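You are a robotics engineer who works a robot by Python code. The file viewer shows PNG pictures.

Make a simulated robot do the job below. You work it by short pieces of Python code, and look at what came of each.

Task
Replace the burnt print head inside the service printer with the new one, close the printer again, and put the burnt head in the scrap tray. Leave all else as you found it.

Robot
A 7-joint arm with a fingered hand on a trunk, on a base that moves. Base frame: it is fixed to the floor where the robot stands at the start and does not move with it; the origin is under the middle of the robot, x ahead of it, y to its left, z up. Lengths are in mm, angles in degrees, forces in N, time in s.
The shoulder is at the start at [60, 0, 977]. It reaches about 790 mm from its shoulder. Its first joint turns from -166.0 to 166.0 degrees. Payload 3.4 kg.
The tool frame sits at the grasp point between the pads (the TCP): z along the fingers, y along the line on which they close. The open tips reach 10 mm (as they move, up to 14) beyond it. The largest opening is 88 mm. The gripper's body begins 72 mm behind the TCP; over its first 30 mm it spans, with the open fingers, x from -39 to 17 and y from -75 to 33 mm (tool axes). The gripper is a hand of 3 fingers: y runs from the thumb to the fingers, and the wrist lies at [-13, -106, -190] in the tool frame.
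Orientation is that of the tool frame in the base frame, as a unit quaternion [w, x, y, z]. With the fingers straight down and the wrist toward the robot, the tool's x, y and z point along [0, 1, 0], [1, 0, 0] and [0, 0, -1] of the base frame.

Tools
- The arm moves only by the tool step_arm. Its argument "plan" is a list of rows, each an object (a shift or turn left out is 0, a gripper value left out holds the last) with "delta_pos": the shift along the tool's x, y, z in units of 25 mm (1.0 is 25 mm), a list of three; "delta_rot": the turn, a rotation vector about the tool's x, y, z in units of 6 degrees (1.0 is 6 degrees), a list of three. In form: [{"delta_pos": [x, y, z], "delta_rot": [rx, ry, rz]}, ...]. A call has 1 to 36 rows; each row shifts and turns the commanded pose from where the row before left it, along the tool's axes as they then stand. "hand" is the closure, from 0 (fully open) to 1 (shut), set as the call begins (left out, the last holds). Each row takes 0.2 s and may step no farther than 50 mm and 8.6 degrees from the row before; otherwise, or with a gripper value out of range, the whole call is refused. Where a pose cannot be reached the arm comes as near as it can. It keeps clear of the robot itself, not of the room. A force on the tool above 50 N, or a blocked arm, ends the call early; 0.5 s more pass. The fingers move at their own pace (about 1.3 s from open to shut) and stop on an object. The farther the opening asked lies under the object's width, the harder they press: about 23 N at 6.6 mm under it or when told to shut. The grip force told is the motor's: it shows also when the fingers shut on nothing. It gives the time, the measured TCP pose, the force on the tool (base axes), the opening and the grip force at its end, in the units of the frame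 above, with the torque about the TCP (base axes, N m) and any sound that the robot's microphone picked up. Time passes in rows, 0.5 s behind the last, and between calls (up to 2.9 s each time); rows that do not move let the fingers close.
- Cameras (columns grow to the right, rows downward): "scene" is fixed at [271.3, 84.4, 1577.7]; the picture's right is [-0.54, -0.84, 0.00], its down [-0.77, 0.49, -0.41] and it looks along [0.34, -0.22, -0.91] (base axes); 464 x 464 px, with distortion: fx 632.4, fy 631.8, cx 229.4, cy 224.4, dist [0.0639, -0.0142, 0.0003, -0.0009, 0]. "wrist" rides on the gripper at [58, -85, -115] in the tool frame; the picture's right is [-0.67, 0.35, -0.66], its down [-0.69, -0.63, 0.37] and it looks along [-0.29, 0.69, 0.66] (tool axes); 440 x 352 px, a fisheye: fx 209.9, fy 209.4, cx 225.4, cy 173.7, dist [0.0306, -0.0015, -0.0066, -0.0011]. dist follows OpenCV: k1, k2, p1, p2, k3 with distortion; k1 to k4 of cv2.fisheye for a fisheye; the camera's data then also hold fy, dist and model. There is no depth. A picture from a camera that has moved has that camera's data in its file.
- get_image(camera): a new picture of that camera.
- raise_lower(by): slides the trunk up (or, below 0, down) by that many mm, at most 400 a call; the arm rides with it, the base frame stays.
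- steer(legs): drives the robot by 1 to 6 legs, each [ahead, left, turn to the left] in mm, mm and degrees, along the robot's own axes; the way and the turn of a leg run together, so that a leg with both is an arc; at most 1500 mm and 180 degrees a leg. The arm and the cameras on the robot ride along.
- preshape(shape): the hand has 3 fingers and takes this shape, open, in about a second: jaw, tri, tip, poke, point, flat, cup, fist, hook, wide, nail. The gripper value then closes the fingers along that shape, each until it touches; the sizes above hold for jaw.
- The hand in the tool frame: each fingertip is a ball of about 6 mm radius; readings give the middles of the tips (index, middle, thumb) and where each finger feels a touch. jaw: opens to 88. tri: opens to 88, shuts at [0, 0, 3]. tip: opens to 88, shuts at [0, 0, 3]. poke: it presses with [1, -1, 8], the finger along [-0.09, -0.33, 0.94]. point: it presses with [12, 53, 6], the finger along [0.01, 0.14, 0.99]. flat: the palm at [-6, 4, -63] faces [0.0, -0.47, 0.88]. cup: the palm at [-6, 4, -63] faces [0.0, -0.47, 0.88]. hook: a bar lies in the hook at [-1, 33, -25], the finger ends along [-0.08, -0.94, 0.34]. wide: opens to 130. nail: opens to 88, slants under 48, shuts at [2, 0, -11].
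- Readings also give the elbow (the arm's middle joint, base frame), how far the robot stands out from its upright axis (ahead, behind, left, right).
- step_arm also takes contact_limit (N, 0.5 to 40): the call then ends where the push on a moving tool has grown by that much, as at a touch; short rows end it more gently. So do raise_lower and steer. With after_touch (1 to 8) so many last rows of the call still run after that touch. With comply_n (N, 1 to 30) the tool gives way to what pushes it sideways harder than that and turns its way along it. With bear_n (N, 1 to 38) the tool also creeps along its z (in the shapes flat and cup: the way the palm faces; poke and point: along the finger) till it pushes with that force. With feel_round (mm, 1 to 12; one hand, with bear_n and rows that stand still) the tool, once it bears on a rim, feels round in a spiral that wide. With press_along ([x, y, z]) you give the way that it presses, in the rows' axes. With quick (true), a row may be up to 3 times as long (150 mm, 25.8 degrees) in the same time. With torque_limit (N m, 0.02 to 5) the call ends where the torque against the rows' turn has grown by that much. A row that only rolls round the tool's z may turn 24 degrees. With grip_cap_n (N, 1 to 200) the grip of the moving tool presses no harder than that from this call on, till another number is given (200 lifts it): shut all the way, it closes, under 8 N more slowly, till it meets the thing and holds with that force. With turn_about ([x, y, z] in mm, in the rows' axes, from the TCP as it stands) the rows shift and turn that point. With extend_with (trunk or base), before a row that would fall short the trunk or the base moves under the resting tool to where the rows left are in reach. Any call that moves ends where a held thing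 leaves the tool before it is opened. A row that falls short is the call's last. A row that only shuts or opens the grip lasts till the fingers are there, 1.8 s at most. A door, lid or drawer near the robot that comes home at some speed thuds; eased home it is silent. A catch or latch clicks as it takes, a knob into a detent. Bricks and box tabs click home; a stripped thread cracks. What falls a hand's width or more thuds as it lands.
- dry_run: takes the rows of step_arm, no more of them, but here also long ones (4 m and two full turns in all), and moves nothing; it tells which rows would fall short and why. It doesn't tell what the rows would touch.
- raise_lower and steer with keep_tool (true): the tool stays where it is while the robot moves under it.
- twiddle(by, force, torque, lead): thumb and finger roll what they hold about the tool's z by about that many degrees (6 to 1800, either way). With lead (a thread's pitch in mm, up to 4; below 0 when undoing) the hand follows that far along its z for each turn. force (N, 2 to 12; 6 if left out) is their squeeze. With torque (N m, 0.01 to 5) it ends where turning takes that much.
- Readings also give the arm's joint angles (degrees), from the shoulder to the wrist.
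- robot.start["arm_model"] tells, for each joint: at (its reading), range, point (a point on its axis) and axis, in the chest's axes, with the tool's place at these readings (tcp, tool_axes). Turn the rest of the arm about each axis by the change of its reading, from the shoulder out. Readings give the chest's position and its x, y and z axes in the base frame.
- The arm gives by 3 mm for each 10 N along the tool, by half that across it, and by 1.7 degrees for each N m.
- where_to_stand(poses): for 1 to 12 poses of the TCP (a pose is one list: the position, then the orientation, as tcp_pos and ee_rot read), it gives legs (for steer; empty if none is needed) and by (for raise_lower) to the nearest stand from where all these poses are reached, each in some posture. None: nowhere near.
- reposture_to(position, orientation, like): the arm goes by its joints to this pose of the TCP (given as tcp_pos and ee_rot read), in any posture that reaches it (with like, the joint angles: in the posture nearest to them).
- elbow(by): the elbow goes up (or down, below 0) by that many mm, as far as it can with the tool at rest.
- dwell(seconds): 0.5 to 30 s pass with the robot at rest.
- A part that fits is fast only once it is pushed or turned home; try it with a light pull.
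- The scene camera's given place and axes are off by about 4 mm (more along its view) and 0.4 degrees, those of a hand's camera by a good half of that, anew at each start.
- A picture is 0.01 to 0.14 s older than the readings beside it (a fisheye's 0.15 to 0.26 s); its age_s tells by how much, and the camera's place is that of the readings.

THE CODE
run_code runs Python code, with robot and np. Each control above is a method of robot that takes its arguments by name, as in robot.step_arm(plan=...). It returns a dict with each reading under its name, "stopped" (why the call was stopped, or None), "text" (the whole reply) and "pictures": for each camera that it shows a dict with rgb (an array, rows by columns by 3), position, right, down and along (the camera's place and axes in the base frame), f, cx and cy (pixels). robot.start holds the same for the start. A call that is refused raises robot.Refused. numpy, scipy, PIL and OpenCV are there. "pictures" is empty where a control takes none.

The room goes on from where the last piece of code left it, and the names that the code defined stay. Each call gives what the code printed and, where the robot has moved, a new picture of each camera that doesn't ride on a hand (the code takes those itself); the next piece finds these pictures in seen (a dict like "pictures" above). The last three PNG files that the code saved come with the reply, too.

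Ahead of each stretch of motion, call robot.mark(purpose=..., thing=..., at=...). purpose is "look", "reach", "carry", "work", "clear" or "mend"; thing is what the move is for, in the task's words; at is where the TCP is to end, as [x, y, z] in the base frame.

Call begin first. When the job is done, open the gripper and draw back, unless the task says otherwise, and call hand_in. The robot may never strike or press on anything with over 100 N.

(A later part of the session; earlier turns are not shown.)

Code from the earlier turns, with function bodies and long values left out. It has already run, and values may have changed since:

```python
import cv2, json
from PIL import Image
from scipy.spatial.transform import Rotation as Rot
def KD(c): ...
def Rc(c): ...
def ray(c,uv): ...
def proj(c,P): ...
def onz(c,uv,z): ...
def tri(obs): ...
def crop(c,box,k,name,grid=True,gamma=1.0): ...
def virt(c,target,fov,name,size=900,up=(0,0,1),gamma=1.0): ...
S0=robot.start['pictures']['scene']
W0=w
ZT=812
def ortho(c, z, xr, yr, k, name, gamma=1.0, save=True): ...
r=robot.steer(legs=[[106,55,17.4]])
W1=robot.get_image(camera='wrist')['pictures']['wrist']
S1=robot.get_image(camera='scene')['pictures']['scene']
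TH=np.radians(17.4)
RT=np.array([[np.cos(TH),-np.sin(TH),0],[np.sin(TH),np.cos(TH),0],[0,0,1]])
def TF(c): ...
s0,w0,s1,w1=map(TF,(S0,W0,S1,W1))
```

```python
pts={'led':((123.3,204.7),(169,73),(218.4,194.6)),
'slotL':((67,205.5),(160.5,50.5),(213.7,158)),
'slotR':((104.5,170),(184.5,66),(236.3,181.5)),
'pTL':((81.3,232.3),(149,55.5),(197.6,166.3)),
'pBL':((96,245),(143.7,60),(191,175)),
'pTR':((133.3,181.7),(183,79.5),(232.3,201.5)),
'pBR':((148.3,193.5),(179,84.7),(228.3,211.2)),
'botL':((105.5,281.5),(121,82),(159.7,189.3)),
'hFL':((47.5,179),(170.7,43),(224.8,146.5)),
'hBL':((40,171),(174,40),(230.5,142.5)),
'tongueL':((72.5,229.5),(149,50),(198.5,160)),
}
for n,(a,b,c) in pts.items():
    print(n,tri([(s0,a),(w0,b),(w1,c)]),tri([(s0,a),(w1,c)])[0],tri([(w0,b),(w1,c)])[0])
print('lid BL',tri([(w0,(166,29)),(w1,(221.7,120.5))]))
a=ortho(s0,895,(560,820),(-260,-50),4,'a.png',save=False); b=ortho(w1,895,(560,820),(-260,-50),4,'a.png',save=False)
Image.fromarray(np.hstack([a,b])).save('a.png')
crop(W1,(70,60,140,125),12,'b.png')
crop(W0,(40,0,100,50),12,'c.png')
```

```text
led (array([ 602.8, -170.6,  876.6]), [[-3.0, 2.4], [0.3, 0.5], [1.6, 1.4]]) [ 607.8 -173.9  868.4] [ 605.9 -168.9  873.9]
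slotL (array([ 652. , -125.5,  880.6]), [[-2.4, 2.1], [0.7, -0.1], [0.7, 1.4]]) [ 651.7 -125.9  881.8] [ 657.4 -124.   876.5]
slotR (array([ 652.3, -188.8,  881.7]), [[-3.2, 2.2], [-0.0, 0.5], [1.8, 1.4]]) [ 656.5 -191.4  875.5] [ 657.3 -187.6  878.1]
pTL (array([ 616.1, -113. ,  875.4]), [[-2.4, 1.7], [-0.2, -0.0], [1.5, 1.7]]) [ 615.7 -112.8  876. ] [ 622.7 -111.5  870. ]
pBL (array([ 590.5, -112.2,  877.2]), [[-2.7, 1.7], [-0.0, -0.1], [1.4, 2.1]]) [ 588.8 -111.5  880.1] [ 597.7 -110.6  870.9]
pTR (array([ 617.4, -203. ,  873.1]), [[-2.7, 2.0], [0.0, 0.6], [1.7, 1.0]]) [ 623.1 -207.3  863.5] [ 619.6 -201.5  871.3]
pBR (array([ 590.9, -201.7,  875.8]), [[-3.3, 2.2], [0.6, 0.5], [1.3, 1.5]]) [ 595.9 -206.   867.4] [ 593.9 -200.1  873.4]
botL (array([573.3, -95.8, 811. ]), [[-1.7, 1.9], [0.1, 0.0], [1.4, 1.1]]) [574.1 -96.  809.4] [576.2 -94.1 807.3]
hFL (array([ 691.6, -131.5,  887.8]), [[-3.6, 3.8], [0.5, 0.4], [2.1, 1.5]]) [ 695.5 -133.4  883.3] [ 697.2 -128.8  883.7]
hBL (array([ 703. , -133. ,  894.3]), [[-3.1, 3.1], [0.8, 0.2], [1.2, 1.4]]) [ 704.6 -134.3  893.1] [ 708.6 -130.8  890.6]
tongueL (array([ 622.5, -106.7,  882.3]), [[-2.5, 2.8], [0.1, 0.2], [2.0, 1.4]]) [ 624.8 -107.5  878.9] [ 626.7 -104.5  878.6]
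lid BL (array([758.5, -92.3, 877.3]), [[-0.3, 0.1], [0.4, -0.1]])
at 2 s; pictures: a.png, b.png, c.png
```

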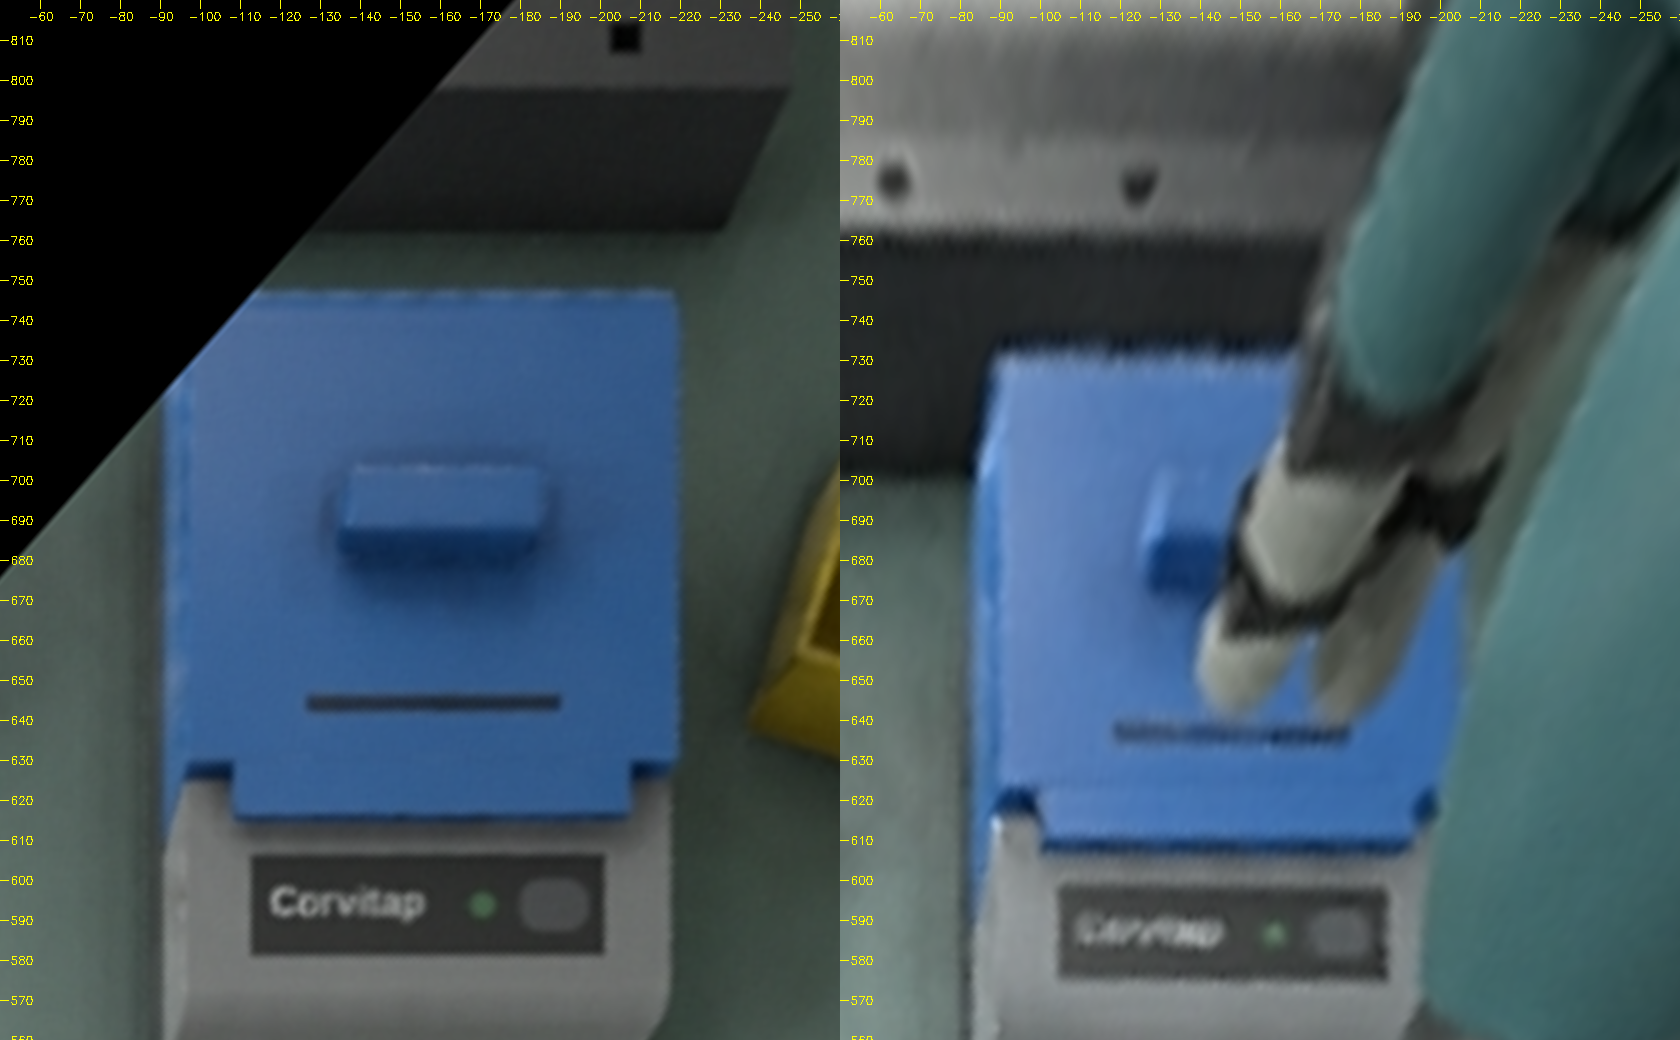

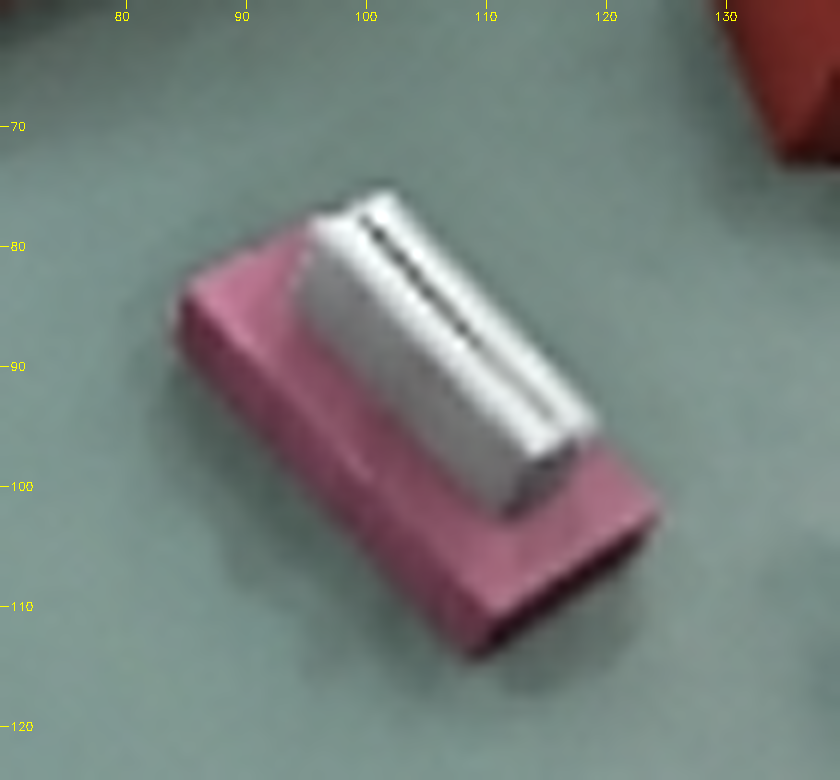

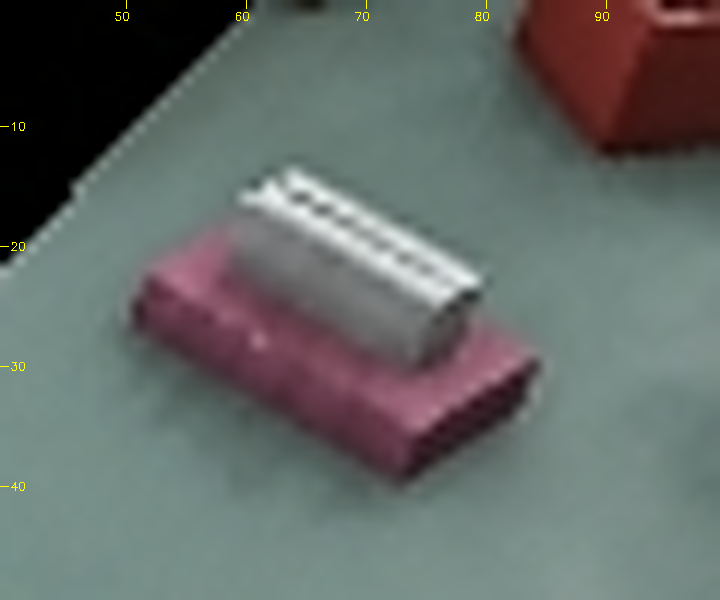

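```python
R0=np.array([[0,1,0],[1,0,0],[0,0,-1.]]).T  # tool axes in table frame
def q2R(q): return Rot.from_quat([q[1],q[2],q[3],q[0]]).as_matrix()
def R2q(R):
    q=Rot.from_matrix(R).as_quat(); return [q[3],q[0],q[1],q[2]]
last=r
def pose(rr=None):
    rr=rr or last
    return RT.T@np.array(rr['tcp_pos'],float), RT.T@q2R(rr['ee_rot'])
def B(p): return (RT@np.array(p,float)).round(1).tolist()
def ori(yaw=0,pitch=0,roll=0):
    # about table z, v and u axes
    return Rot.from_euler('z',yaw,degrees=True).as_matrix()@Rot.from_euler('y',pitch,degrees=True).as_matrix()@Rot.from_euler('x',roll,degrees=True).as_matrix()@R0
def rows_from(ps,Rs,p,R):
    out=[]
    for p2,R2 in zip(ps,Rs):
        out.append({'delta_pos':(R.T@(p2-p)/25).tolist(),'delta_rot':(Rot.from_matrix(R.T@R2).as_rotvec(degrees=True)/6).tolist()})
        p,R=p2,R2
    return out
def path(wps,R1=None,step=30,blend=25,ease=True,start=None,n=None):
    p,R=start or pose(); R1=R if R1 is None else R1
    P=[p]+[np.array(x,float) for x in wps]; pts=[P[0]]
    for i in range(1,len(P)-1):
        a,b,c=P[i-1],P[i],P[i+1]
        l1,l2=np.linalg.norm(b-a),np.linalg.norm(c-b)
        k1,k2=min(blend,l1/2),min(blend,l2/2)
        A=b+(a-b)/l1*k1; C=b+(c-b)/l2*k2
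        for t in np.linspace(0,1,12): pts.append((1-t)**2*A+2*t*(1-t)*b+t*t*C)
    pts.append(P[-1]); pts=np.array(pts)
    s=np.r_[0,np.cumsum(np.linalg.norm(np.diff(pts,axis=0),axis=1))]
    rv=Rot.from_matrix(R.T@R1).as_rotvec(); ang=np.degrees(np.linalg.norm(rv))
    n=n or max(1,int(np.ceil(max(s[-1]/step,ang/6.5)))+(2 if ease and s[-1]>2*step else 0))
    wv=np.ones(n)
    if ease and n>=5: wv[0]=wv[-1]=.35; wv[1]=wv[-2]=.75
    t=np.cumsum(wv)/wv.sum()
    ps=[np.array([np.interp(x*s[-1],s,pts[:,k]) for k in range(3)]) for x in t]
    Rs=[R@Rot.from_rotvec(rv*x).as_matrix() for x in t]
    return rows_from(ps,Rs,p,R)
def rep(rr):
    global last
    last=rr; p,R=pose()
    print('T pos',p.round(1),'rot err',Rot.from_matrix(R@R0.T).as_rotvec(degrees=True).round(1),'F(T)',(RT.T@np.array(rr['wrist_force'])).round(1),'Tq',(RT.T@np.array(rr['wrist_torque'])).round(2),'w',rr['gripper_width'],'ff',rr['finger_force'],'stopped',rr['stopped'])
    known=('t:','tcp_pos','ee_rot','wrist_force:','wrist_torque','gripper_width','finger_force','shape','elbow','trunk','robot x','stands','chest')
    for l in rr['text'].split('\n'):
        if not l.startswith(known): print('   ',l)
    return rr
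def go(wps,R1=None,step=30,blend=25,ease=True,n=None,**kw):
    return rep(robot.step_arm(plan=path(wps,R1,step,blend,ease,n=n),**kw))
V={}
def snap(name):
    a=TF(robot.get_image(camera='wrist')['pictures']['wrist']); a['pose']=pose(); a['tips']=last['fingertips']
    b=TF(robot.get_image(camera='scene')['pictures']['scene']); b['pose']=pose(); b['tips']=last['fingertips']
    V['w'+name]=a; V['s'+name]=b
    return a,b
w0['pose']=s0['pose']=pose(robot.start); w1['pose']=s1['pose']=pose(r)
w0['tips']=s0['tips']=w1['tips']=s1['tips']=r['fingertips']
V.update(w0=w0,w1=w1,s0=s0,s1=s1)
print(pose())
robot.mark(purpose='reach',thing='printer cover',at=B([697,-156,890]))
go([[650,-152,985],[697,-156,935]],R0,hand=0.5,blend=40)
w2,s2=snap('2')
crop(w2,(100,80,340,300),5,'a.png')
crop(s2,(0,90,200,300),5,'b.png')
```

```text
(array([ 469.45871595, -107.08759973, 1015.6       ]), array([[ 0.00269421,  0.99998846,  0.00397779],
       [ 0.9999943 , -0.00268609, -0.00204536],
       [-0.00203465,  0.00398328, -0.99999   ]]))
T pos [ 697.6 -156.7  933.1] rot err [0.1 0.2 0. ] F(T) [ 0.1 -0.   0. ] Tq [0.02 0.03 0.02] w 43.6 ff 0.1 stopped None
    fingertips: [[5.3, 28.8, 3.4], [-8.9, 28.0, 3.1], [-0.7, -28.0, 1.9]]
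    joint angles: [15.8, 31.4, -14.9, 76.5, 34.7, 43.7, -45.7]
    joints allow a turn about the tool's z of: [100.0, -50.0]
at 4 s; pictures: scene, a.png, b.png
```

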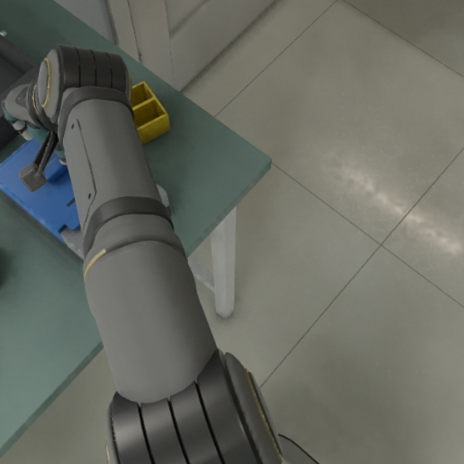

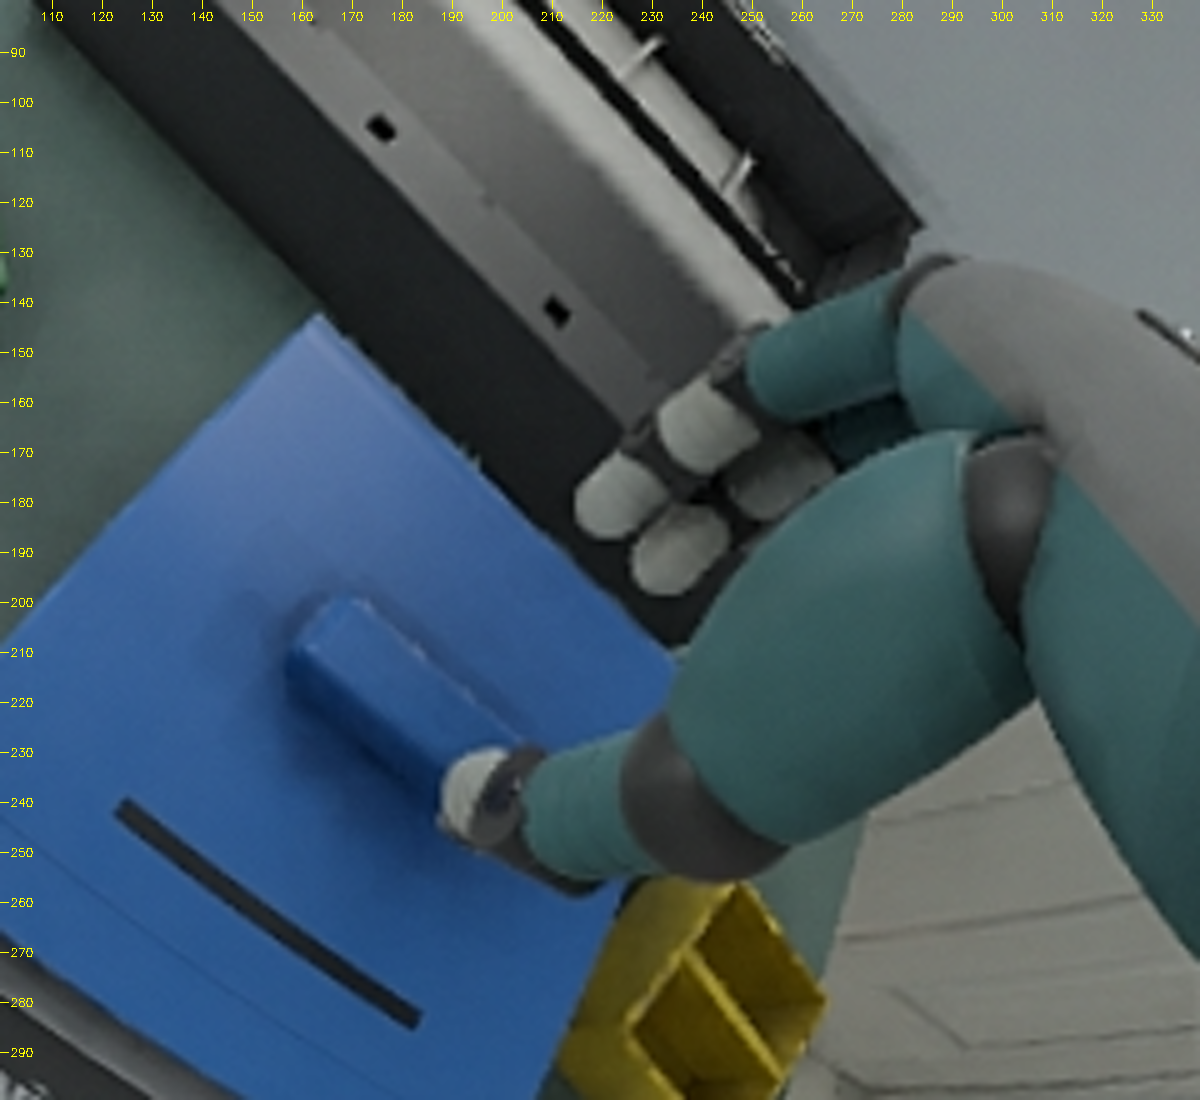

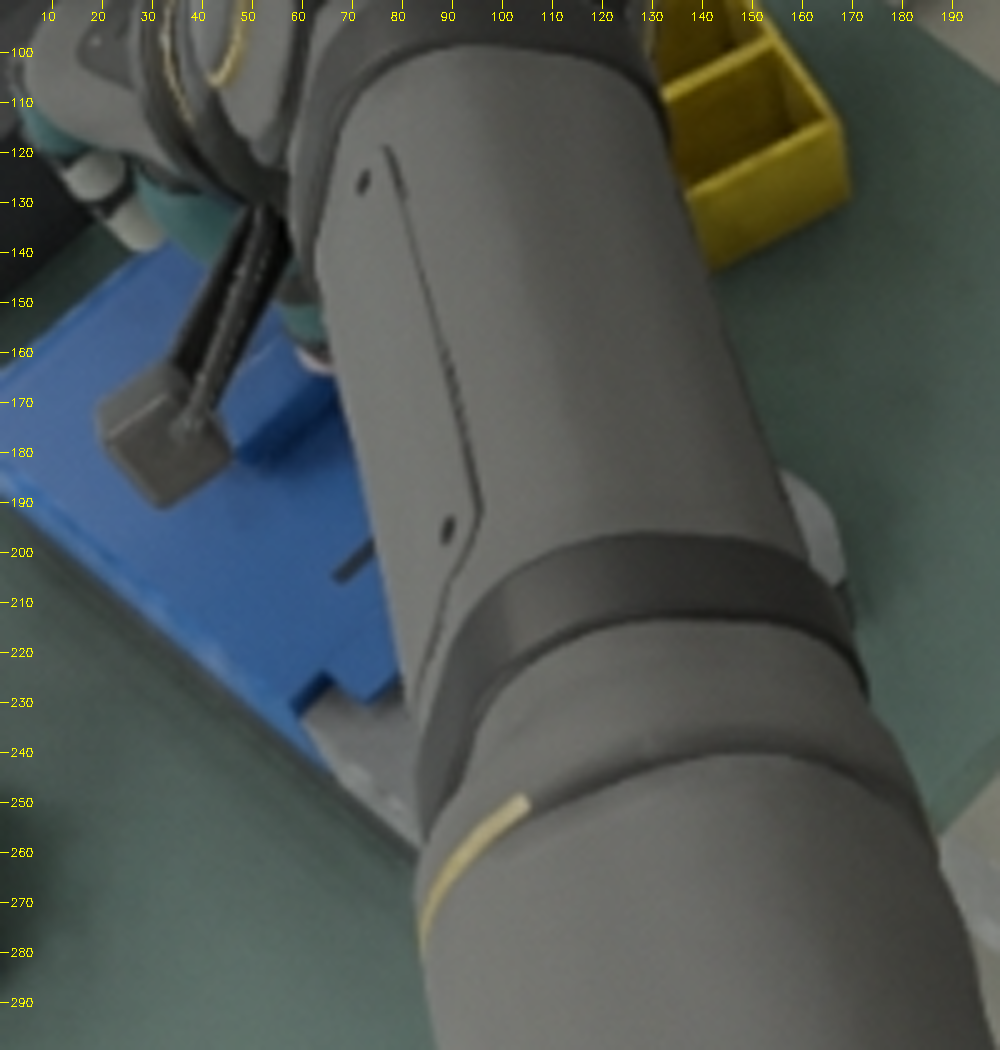

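```python
def tipsw(c):
    p,R=c['pose']; return p+np.array(c['tips'])@R.T
for k in('w0','w2','s0'): print(k,proj(V[k],tipsw(V[k])).round(1).tolist())
for k in('w0','w1','w2'):
    c=V[k];p,R=c['pose']; print(k,(R.T@(c['position']-p)).round(2),(R.T@Rc(c)).round(4).tolist())
crop(w2,(40,200,280,352),6,'a.png',gamma=.8)
crop(w2,(0,0,260,170),5,'b.png',gamma=.8)
crop(w1,(110,30,300,170),7,'c.png',gamma=.8)
```

```text
w0 [[231.3, 166.1], [241.5, 176.4], [185.3, 268.1]]
w2 [[223.7, 183.6], [234.8, 195.3], [201.3, 244.2]]
s0 [[350.2, 240.5], [360.8, 232.0], [420.6, 321.5]]
w0 [  58.2  -87.5 -115.6] [[-0.6694, -0.6853, -0.2868], [0.3478, -0.6302, 0.6942], [-0.6565, 0.365, 0.6602]]
w1 [  57.22  -85.79 -115.06] [[-0.6709, -0.6855, -0.2828], [0.3509, -0.6295, 0.6933], [-0.6533, 0.3659, 0.6629]]
w2 [  59.98  -86.74 -116.03] [[-0.6694, -0.6857, -0.2858], [0.3489, -0.6299, 0.694], [-0.6558, 0.3649, 0.6609]]
at 4 s; pictures: a.png, b.png, c.png
```

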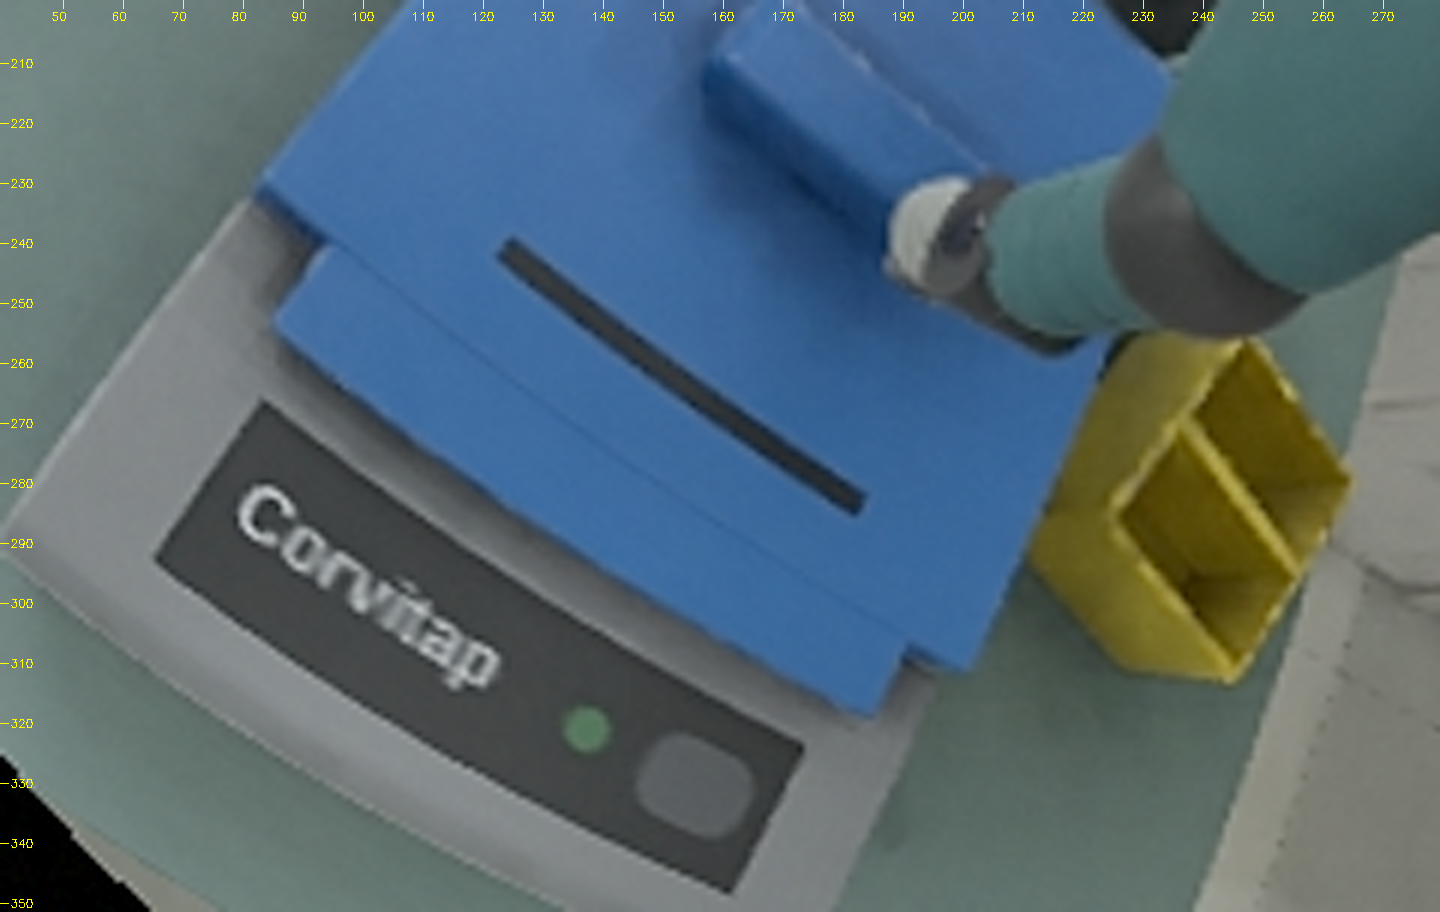

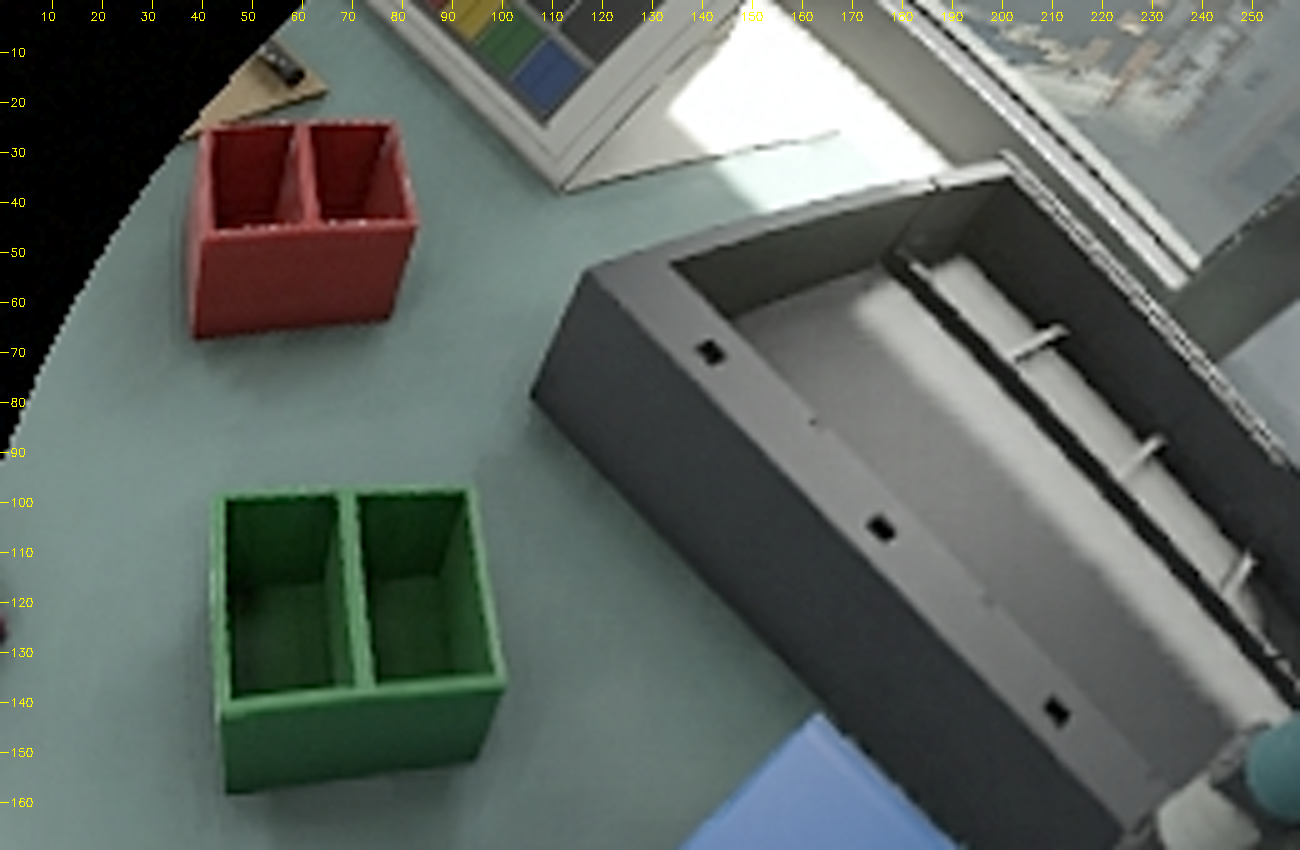

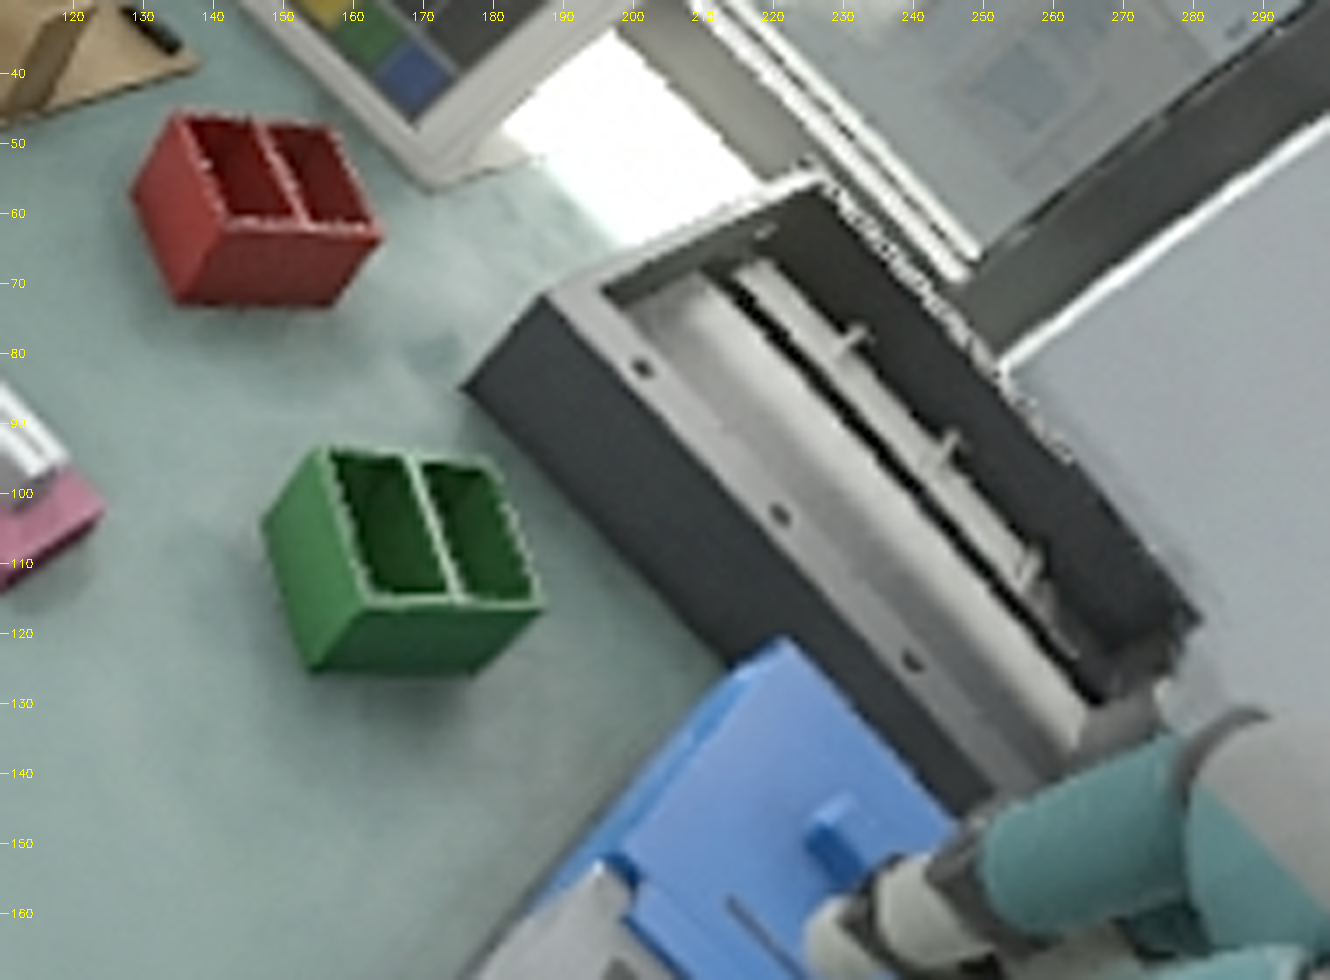

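```python
from scipy.optimize import least_squares
OB={}
def add(v,**kw):
    for n,uv in kw.items(): OB.setdefault(n,{})[v]=np.array(uv,float)
for n,(a,b,c) in pts.items():
    if n[0]!='h' and n!='tongueL': add('s0',**{n:a}); add('w0',**{n:b}); add('w1',**{n:c})
add('w2',slotL=(123.4,240.5),slotR=(183.3,283.7),pTL=(83.2,265.8),pBL=(65,292.3),pTR=(173.6,324),pBR=(161.5,348.5),led=(137.2,321),h1=(141.6,70),h2=(175.7,105),h3=(211,141.8),dFLb=(105.5,78.7),dFLt=(116.8,53.8),gbf=(44.8,158.3),gbr=(95,151.5),gtr=(101,137),gtl=(42,97.8),gtb=(94,97),rbf=(38.3,67.3),rbr=(77.7,63.6),post=(112.3,37.8),card=(65.3,18),ytfr=(244.3,313.5),ytbr=(264.7,279.7),lidBL=(163.3,142))
add('w1',h1=(201.4,82),h2=(221,103),h3=(239.8,123.8),dFLb=(175.3,84.8),dFLt=(187,71.7),gbf=(153.7,125.6),gbr=(177,126),gtr=(187.3,116.5),gtl=(155.3,93.3),gtb=(179.7,94.5),rbf=(134.8,73.3),rbr=(157,73.5),post=(171,57),card=(138.2,38.7),lidBL=(221.7,120.3))
add('w0',h1=(146.3,8.7),h2=(165.3,21.6),h3=(184.5,35.7),h4=(203.2,49.8),dFLb=(125,16),gbf=(110,43.6),gbr=(131,43),gtr=(137.7,31.3),rbf=(89.8,12.3),rbr=(108,11.3),dFRb=(203,71.5),lidBL=(166,29),ytfr=(217,105),ytbr=(225.3,96))
add('s0',h4=(21.2,88.5),dFRb=(61,97),ytfr=(167,114.5),ytbr=(144,81.5))
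OB['ytfr'].pop('w0')
CAL=np.zeros(12); DV={}
def cal(c,x=None,dv=None):
    x=CAL if x is None else x
    d=dict(c); R=Rc(c); k=0 if c['model']=='fisheye' else 6
    pos=np.array(c['position'])+R@x[k:k+3]; R2=R@Rot.from_rotvec(np.radians(x[k+3:k+6])).as_matrix()
    if dv is not None:
        pos=pos+dv[:3]; R2=Rot.from_rotvec(np.radians(dv[3:])).as_matrix()@R2
    d['position']=pos; d['right'],d['down'],d['along']=R2.T
    return d
def C(k): return cal(V[k],dv=DV.get(k))
def BA(verbose=True):
    global CAL,PT
    names=[n for n in OB if len(OB[n])>=2]
    views=sorted({v for n in names for v in OB[n]}); wv=[v for v in views if v[0]=='w']
    P0=np.array([tri([(C(v),uv) for v,uv in OB[n].items()])[0] for n in names])
    byv={v:([i for i,n in enumerate(names) if v in OB[n]],np.array([OB[n][v] for n in names if v in OB[n]])) for v in views}
    def f(x,det=False):
        dv={v:x[12+6*i:18+6*i] for i,v in enumerate(wv)}; P=x[12+6*len(wv):].reshape(-1,3)
        res=[x[0:3]/2,x[3:6]/.25,x[6:9]/np.array([3,3,5]),x[9:12]/.35]+[dv[v]/np.array([.6,.6,.6,.08,.08,.08]) for v in wv]
        D={}
        for v in views:
            e=proj(cal(V[v],x[:12],dv.get(v)),P[byv[v][0]])-byv[v][1]; D[v]=e; res.append(e.ravel()/.45)
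        return D if det else np.concatenate(res)
    o=least_squares(f,np.r_[CAL,np.zeros(6*len(wv)),P0.ravel()],loss='soft_l1',f_scale=1.5)
    CAL=o.x[:12]
    for i,v in enumerate(wv): DV[v]=o.x[12+6*i:18+6*i]
    PT=dict(zip(names,o.x[12+6*len(wv):].reshape(-1,3)))
    print('CAL',CAL.round(2)); D=f(o.x,True)
    for v in views: print(v,'rms',np.sqrt((D[v]**2).mean()).round(2),DV.get(v,np.zeros(6)).round(2),[(names[i],e.round(1).tolist()) for i,e in zip(byv[v][0],D[v]) if abs(e).max()>1.2])
    if verbose:
        for n in names: print(n,PT[n].round(1))
BA()
for k in('w0','w1','w2'):
    c=C(k);p,R=c['pose']; print(k,(R.T@(c['position']-p)).round(2), proj(c,tipsw(c)).round(1).tolist())
a=ortho(C('s0'),892,(660,740),(-210,-100),8,'a.png',save=False,gamma=.8); b=ortho(C('w2'),892,(660,740),(-210,-100),8,'a.png',save=False,gamma=.8)
Image.fromarray(np.hstack([a,b])).save('a.png')
```

```text
CAL [-0.09  1.5  -2.2   0.09  0.05 -0.25 -1.55 -0.6   6.24 -0.39 -0.27 -0.27]
s0 rms 0.21 [0. 0. 0. 0. 0. 0.] []
w0 rms 0.28 [-0.05  0.42  0.05  0.03  0.02  0.02] []
w1 rms 0.29 [-0.29 -0.14  0.   -0.    0.   -0.03] []
w2 rms 0.15 [ 0.25 -0.26 -0.   -0.03 -0.03  0.03] []
led [ 601.6 -168.2  876.5]
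slotL [ 650.2 -122.4  880.7]
slotR [ 650.  -185.8  882.5]
pTL [ 614.4 -109.7  875.5]
pBL [ 588.9 -109.5  877.1]
pTR [ 614.5 -199.6  875.1]
pBR [ 589.1 -199.   876.8]
botL [574.  -93.4 807.5]
h1 [832.4   5.8 859.9]
h2 [832.6 -64.9 859.8]
h3 [ 835.  -136.4  858. ]
dFLb [819.7  48.5 807.3]
dFLt [820.3  47.7 858.8]
gbf [ 6.731e+02 -7.000e-01  8.034e+02]
gbr [729.7 -34.2 798.1]
gtr [726.9 -36.  840.9]
gtl [701.6  44.6 844.5]
gtb [757.   11.7 841.5]
rbf [744.  127.3 803.8]
rbr [803.8 101.8 801.8]
post [903.7 132.  803.4]
card [849.9 226.6 804.3]
ytfr [ 668.3 -313.6  838.4]
ytbr [ 730.8 -332.8  837.8]
lidBL [754.1 -91.4 879.2]
h4 [ 834.5 -207.7  858.8]
dFRb [ 821.6 -250.5  805.8]
w0 [  58.25  -90.17 -116.49] [[231.6, 165.1], [241.6, 175.4], [186.1, 264.8]]
w1 [  56.74  -88.57 -115.91] [[231.2, 164.9], [241.3, 175.3], [184.4, 265.8]]
w2 [  59.39  -88.99 -116.88] [[223.2, 182.2], [234.1, 193.8], [200.7, 241.5]]
at 4 s; pictures: a.png
```

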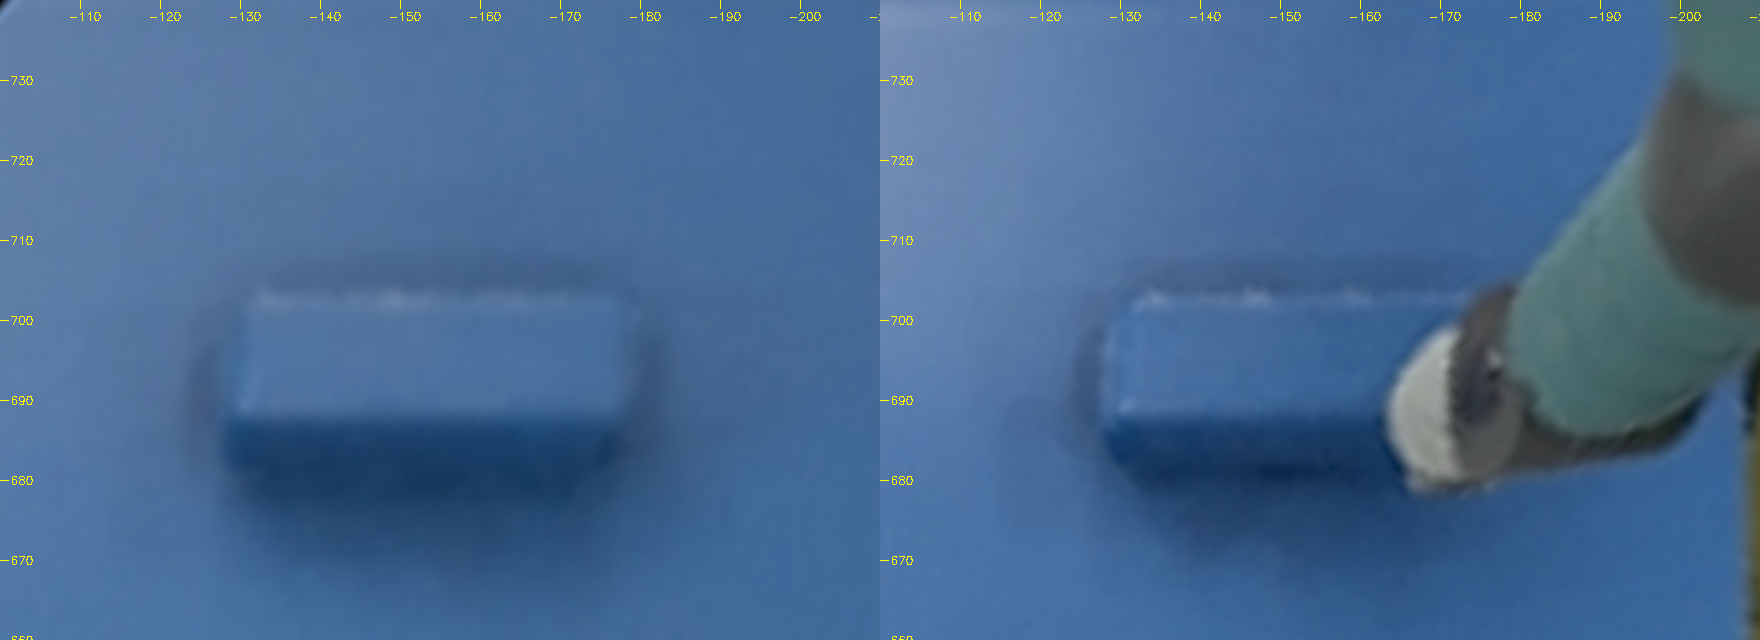

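```python
# keep my own account of the commanded pose, as the readings are noisy by about 1 mm
def campose(k):
    c=C(k); p,R=c['pose']; return c['position']-R@np.array([58.1,-89.2,-116.4])
print(campose('w2'))
CMD=[campose('w2'),R0.copy()]
def mv(wps,R1=None,step=30,blend=25,ease=True,n=None,extra=0,**kw):
    global CMD
    R1=CMD[1] if R1 is None else R1
    rows=path(wps,R1,step,blend,ease,start=tuple(CMD),n=n)+[{'delta_pos':[0,0,0]}]*extra
    rr=rep(robot.step_arm(plan=rows,**kw))
    CMD=[np.array(wps[-1],float),R1] if not rr['stopped'] else [pose()[0],R1]
    return rr
def hold(n=1,**kw): return rep(robot.step_arm(plan=[{'delta_pos':[0,0,0]}]*n,**kw))
mv([[695.5,-153,915],[695.5,-153,890.5]],step=8,contact_limit=4)
w3,s3=snap('3')
crop(w3,(120,110,320,290),5,'a.png',gamma=.8)
print(campose('w3'))
```

```text
[ 697.7806141  -155.38557705  933.5803741 ]
T pos [ 694.8 -155.8  891.4] rot err [-0.1  0.1  0. ] F(T) [-0.2 -0.7  3.8] Tq [-0.01 -0.11  0.01] w 43.6 ff 0.0 stopped None
    fingertips: [[5.3, 28.8, 3.4], [-8.8, 26.9, 3.3], [-0.7, -28.0, 1.9]]
    touch: [[8.0, 30.4, 9.7], [-6.6, 26.9, 9.9], -]
    joint angles: [17.2, 33.0, -12.3, 81.7, 37.7, 37.2, -50.3]
    joints allow a turn about the tool's z of: [110.0, -60.0]
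[ 695.05411588 -153.90519564  891.37210263]
at 7 s; pictures: scene, a.png
```

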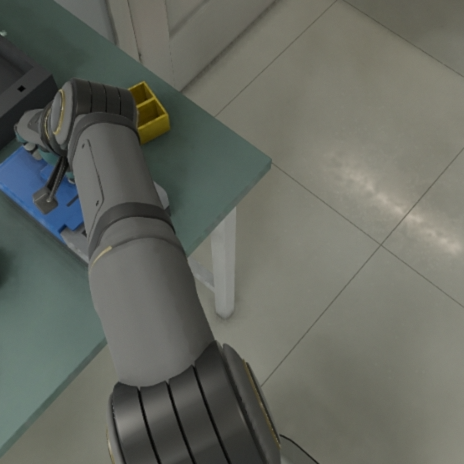

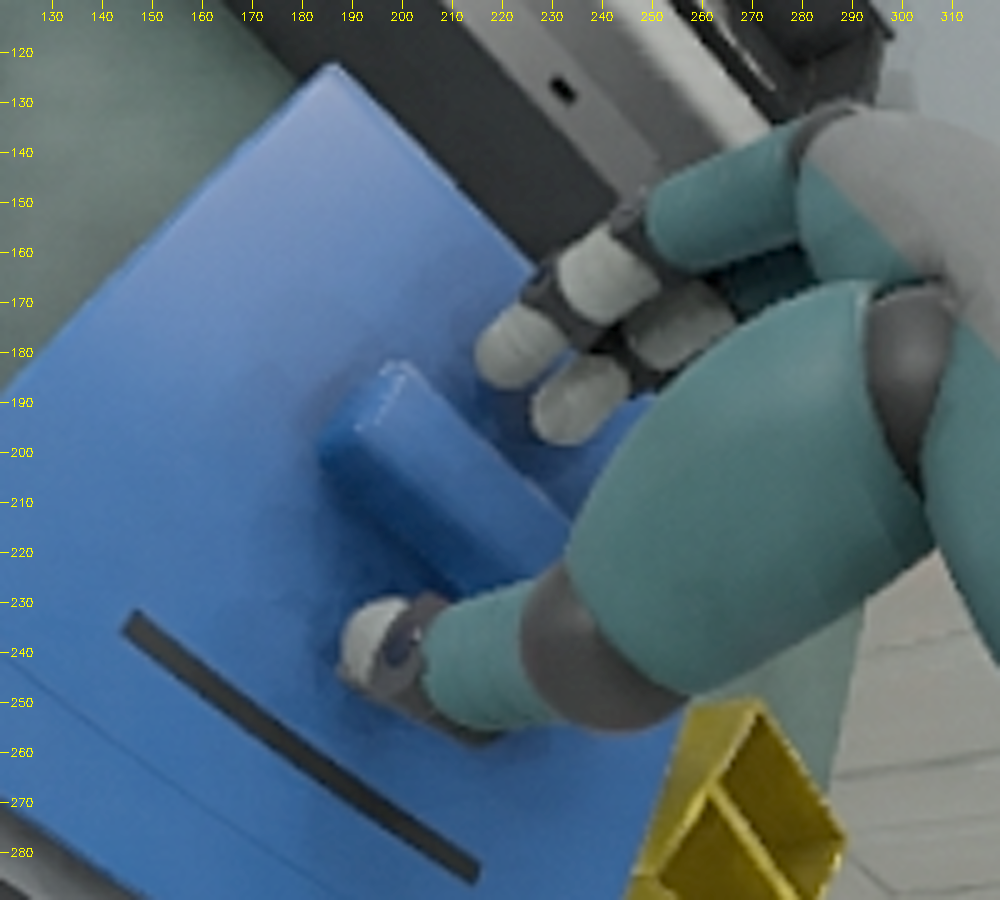

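```python
mv([[695.5,-153,892.3]],extra=4,hand=1.0)
robot.mark(purpose='work',thing='printer cover',at=B([695.5,-153,905]))
mv([[695.5,-153,905]],step=4,ease=False,contact_limit=12)
w4,s4=snap('4')
crop(w4,(40,80,320,352),4,'a.png',gamma=.8)
crop(s4,(0,90,200,300),5,'b.png',gamma=.8)
```

```text
T pos [ 695.1 -155.6  891.9] rot err [-0.1  0.1  0. ] F(T) [ 3.4 -0.8  1.9] Tq [-0.06 -0.01  0.02] w 14.2 ff 3.4 stopped None
    mean force: [1.2, 0.51, 2.18]
    fingertips: [[4.6, 11.3, 3.2], [-9.5, 11.1, 4.1], [-1.1, -15.0, 1.3]]
    touch: [[5.6, 5.6, 3.2], [-7.8, 7.8, 6.9], [0.4, -9.6, 2.1]]
    joint angles: [17.2, 32.9, -12.3, 81.7, 37.6, 37.3, -50.3]
    joints allow a turn about the tool's z of: [110.0, -60.0]
T pos [ 693.9 -154.4  903.8] rot err [-0.   0.3  0. ] F(T) [ 0.8  0.3 -0.8] Tq [-0.03 -0.09  0.  ] w 9.2 ff 22.8 stopped None
    fingertips: [[3.6, 10.0, 3.7], [-8.5, 9.8, 4.7], [-0.4, -13.2, 2.1]]
    touch: [[3.5, 6.9, 3.6], [-10.3, 6.1, 4.1], [0.0, -9.1, 2.3]]
    joint angles: [16.8, 32.2, -13.0, 80.6, 36.5, 39.1, -48.8]
    joints allow a turn about the tool's z of: [110.0, -50.0]
    heard: pop
at 9 s; pictures: scene, a.png, b.png
```

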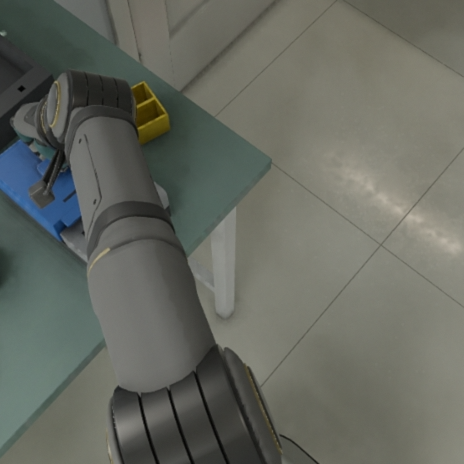

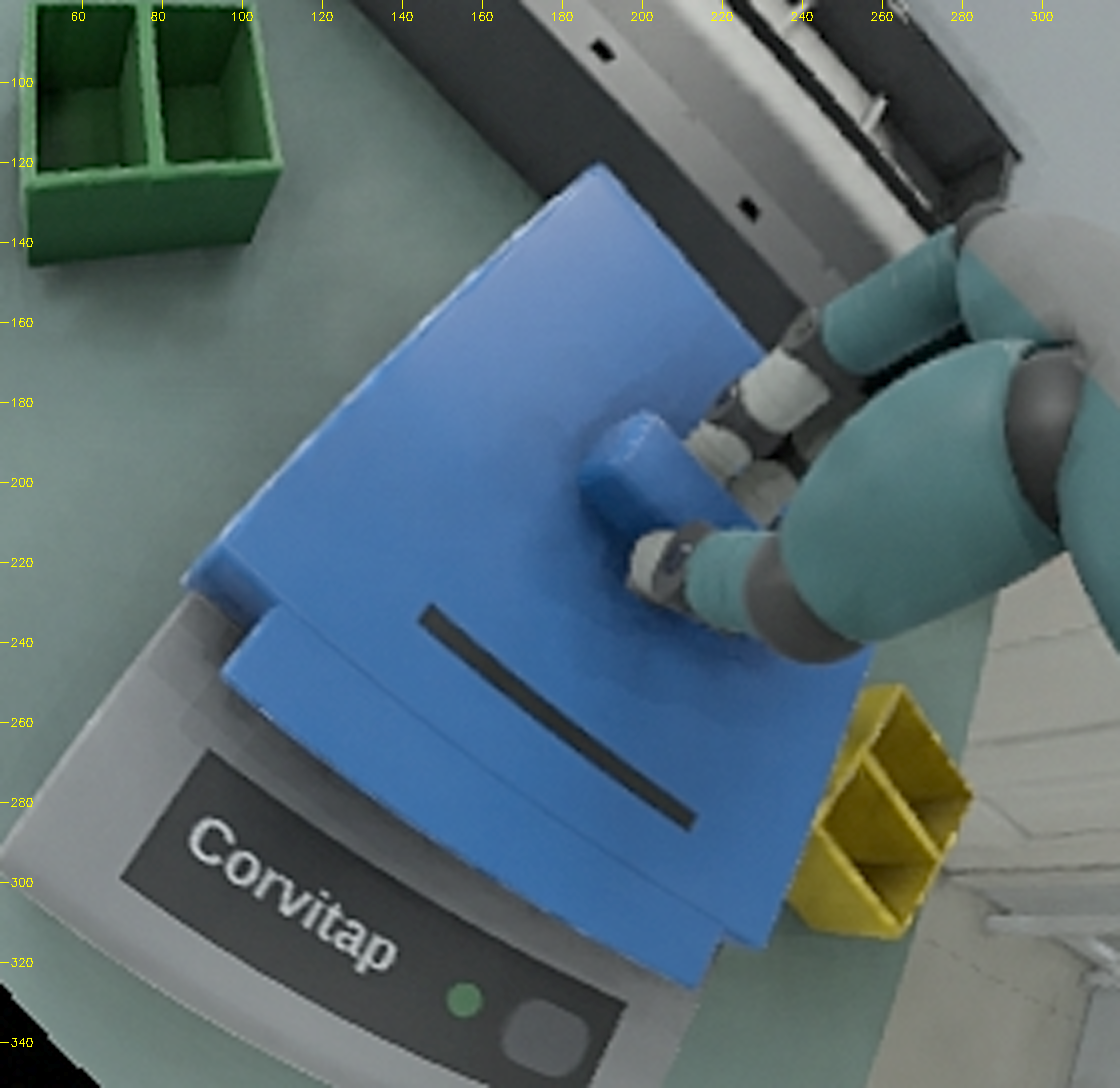

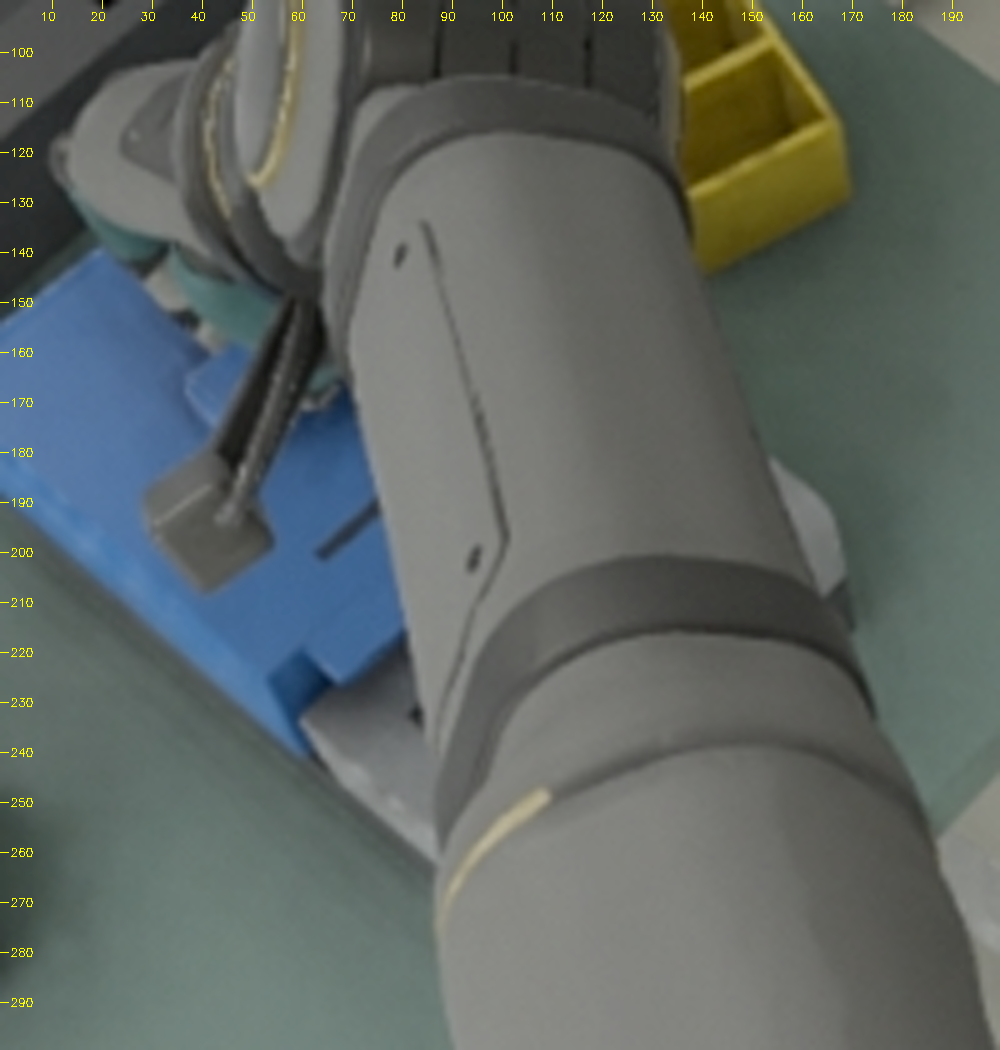

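```python
robot.mark(purpose='carry',thing='printer cover',at=B([600,-10,870]))
mv([[695.5,-153,940]],step=6,ease=False,contact_limit=6)
w5,s5=snap('5')
ZT=805
ortho(C('w1'),ZT,(500,800),(-250,380),2,'a.png')
crop(w5,(0,60,320,352),4,'b.png',gamma=.8)
crop(s5,(0,90,200,300),5,'c.png',gamma=.7)
```

```text
T pos [ 694.4 -153.8  938.4] rot err [0.1 0.2 0. ] F(T) [-0.7  0.2 -0.7] Tq [ 0.01 -0.03 -0.01] w 9.1 ff 23.2 stopped None
    fingertips: [[3.6, 10.0, 3.7], [-8.5, 9.8, 4.7], [-0.4, -13.2, 2.1]]
    touch: [[4.5, 6.9, 2.5], [-8.2, 6.1, 3.8], [0.5, -8.3, 2.1]]
    joint angles: [15.9, 30.4, -14.6, 76.8, 33.8, 44.1, -44.9]
    joints allow a turn about the tool's z of: [100.0, -50.0]
at 11 s; pictures: scene, a.png, b.png, c.png
```

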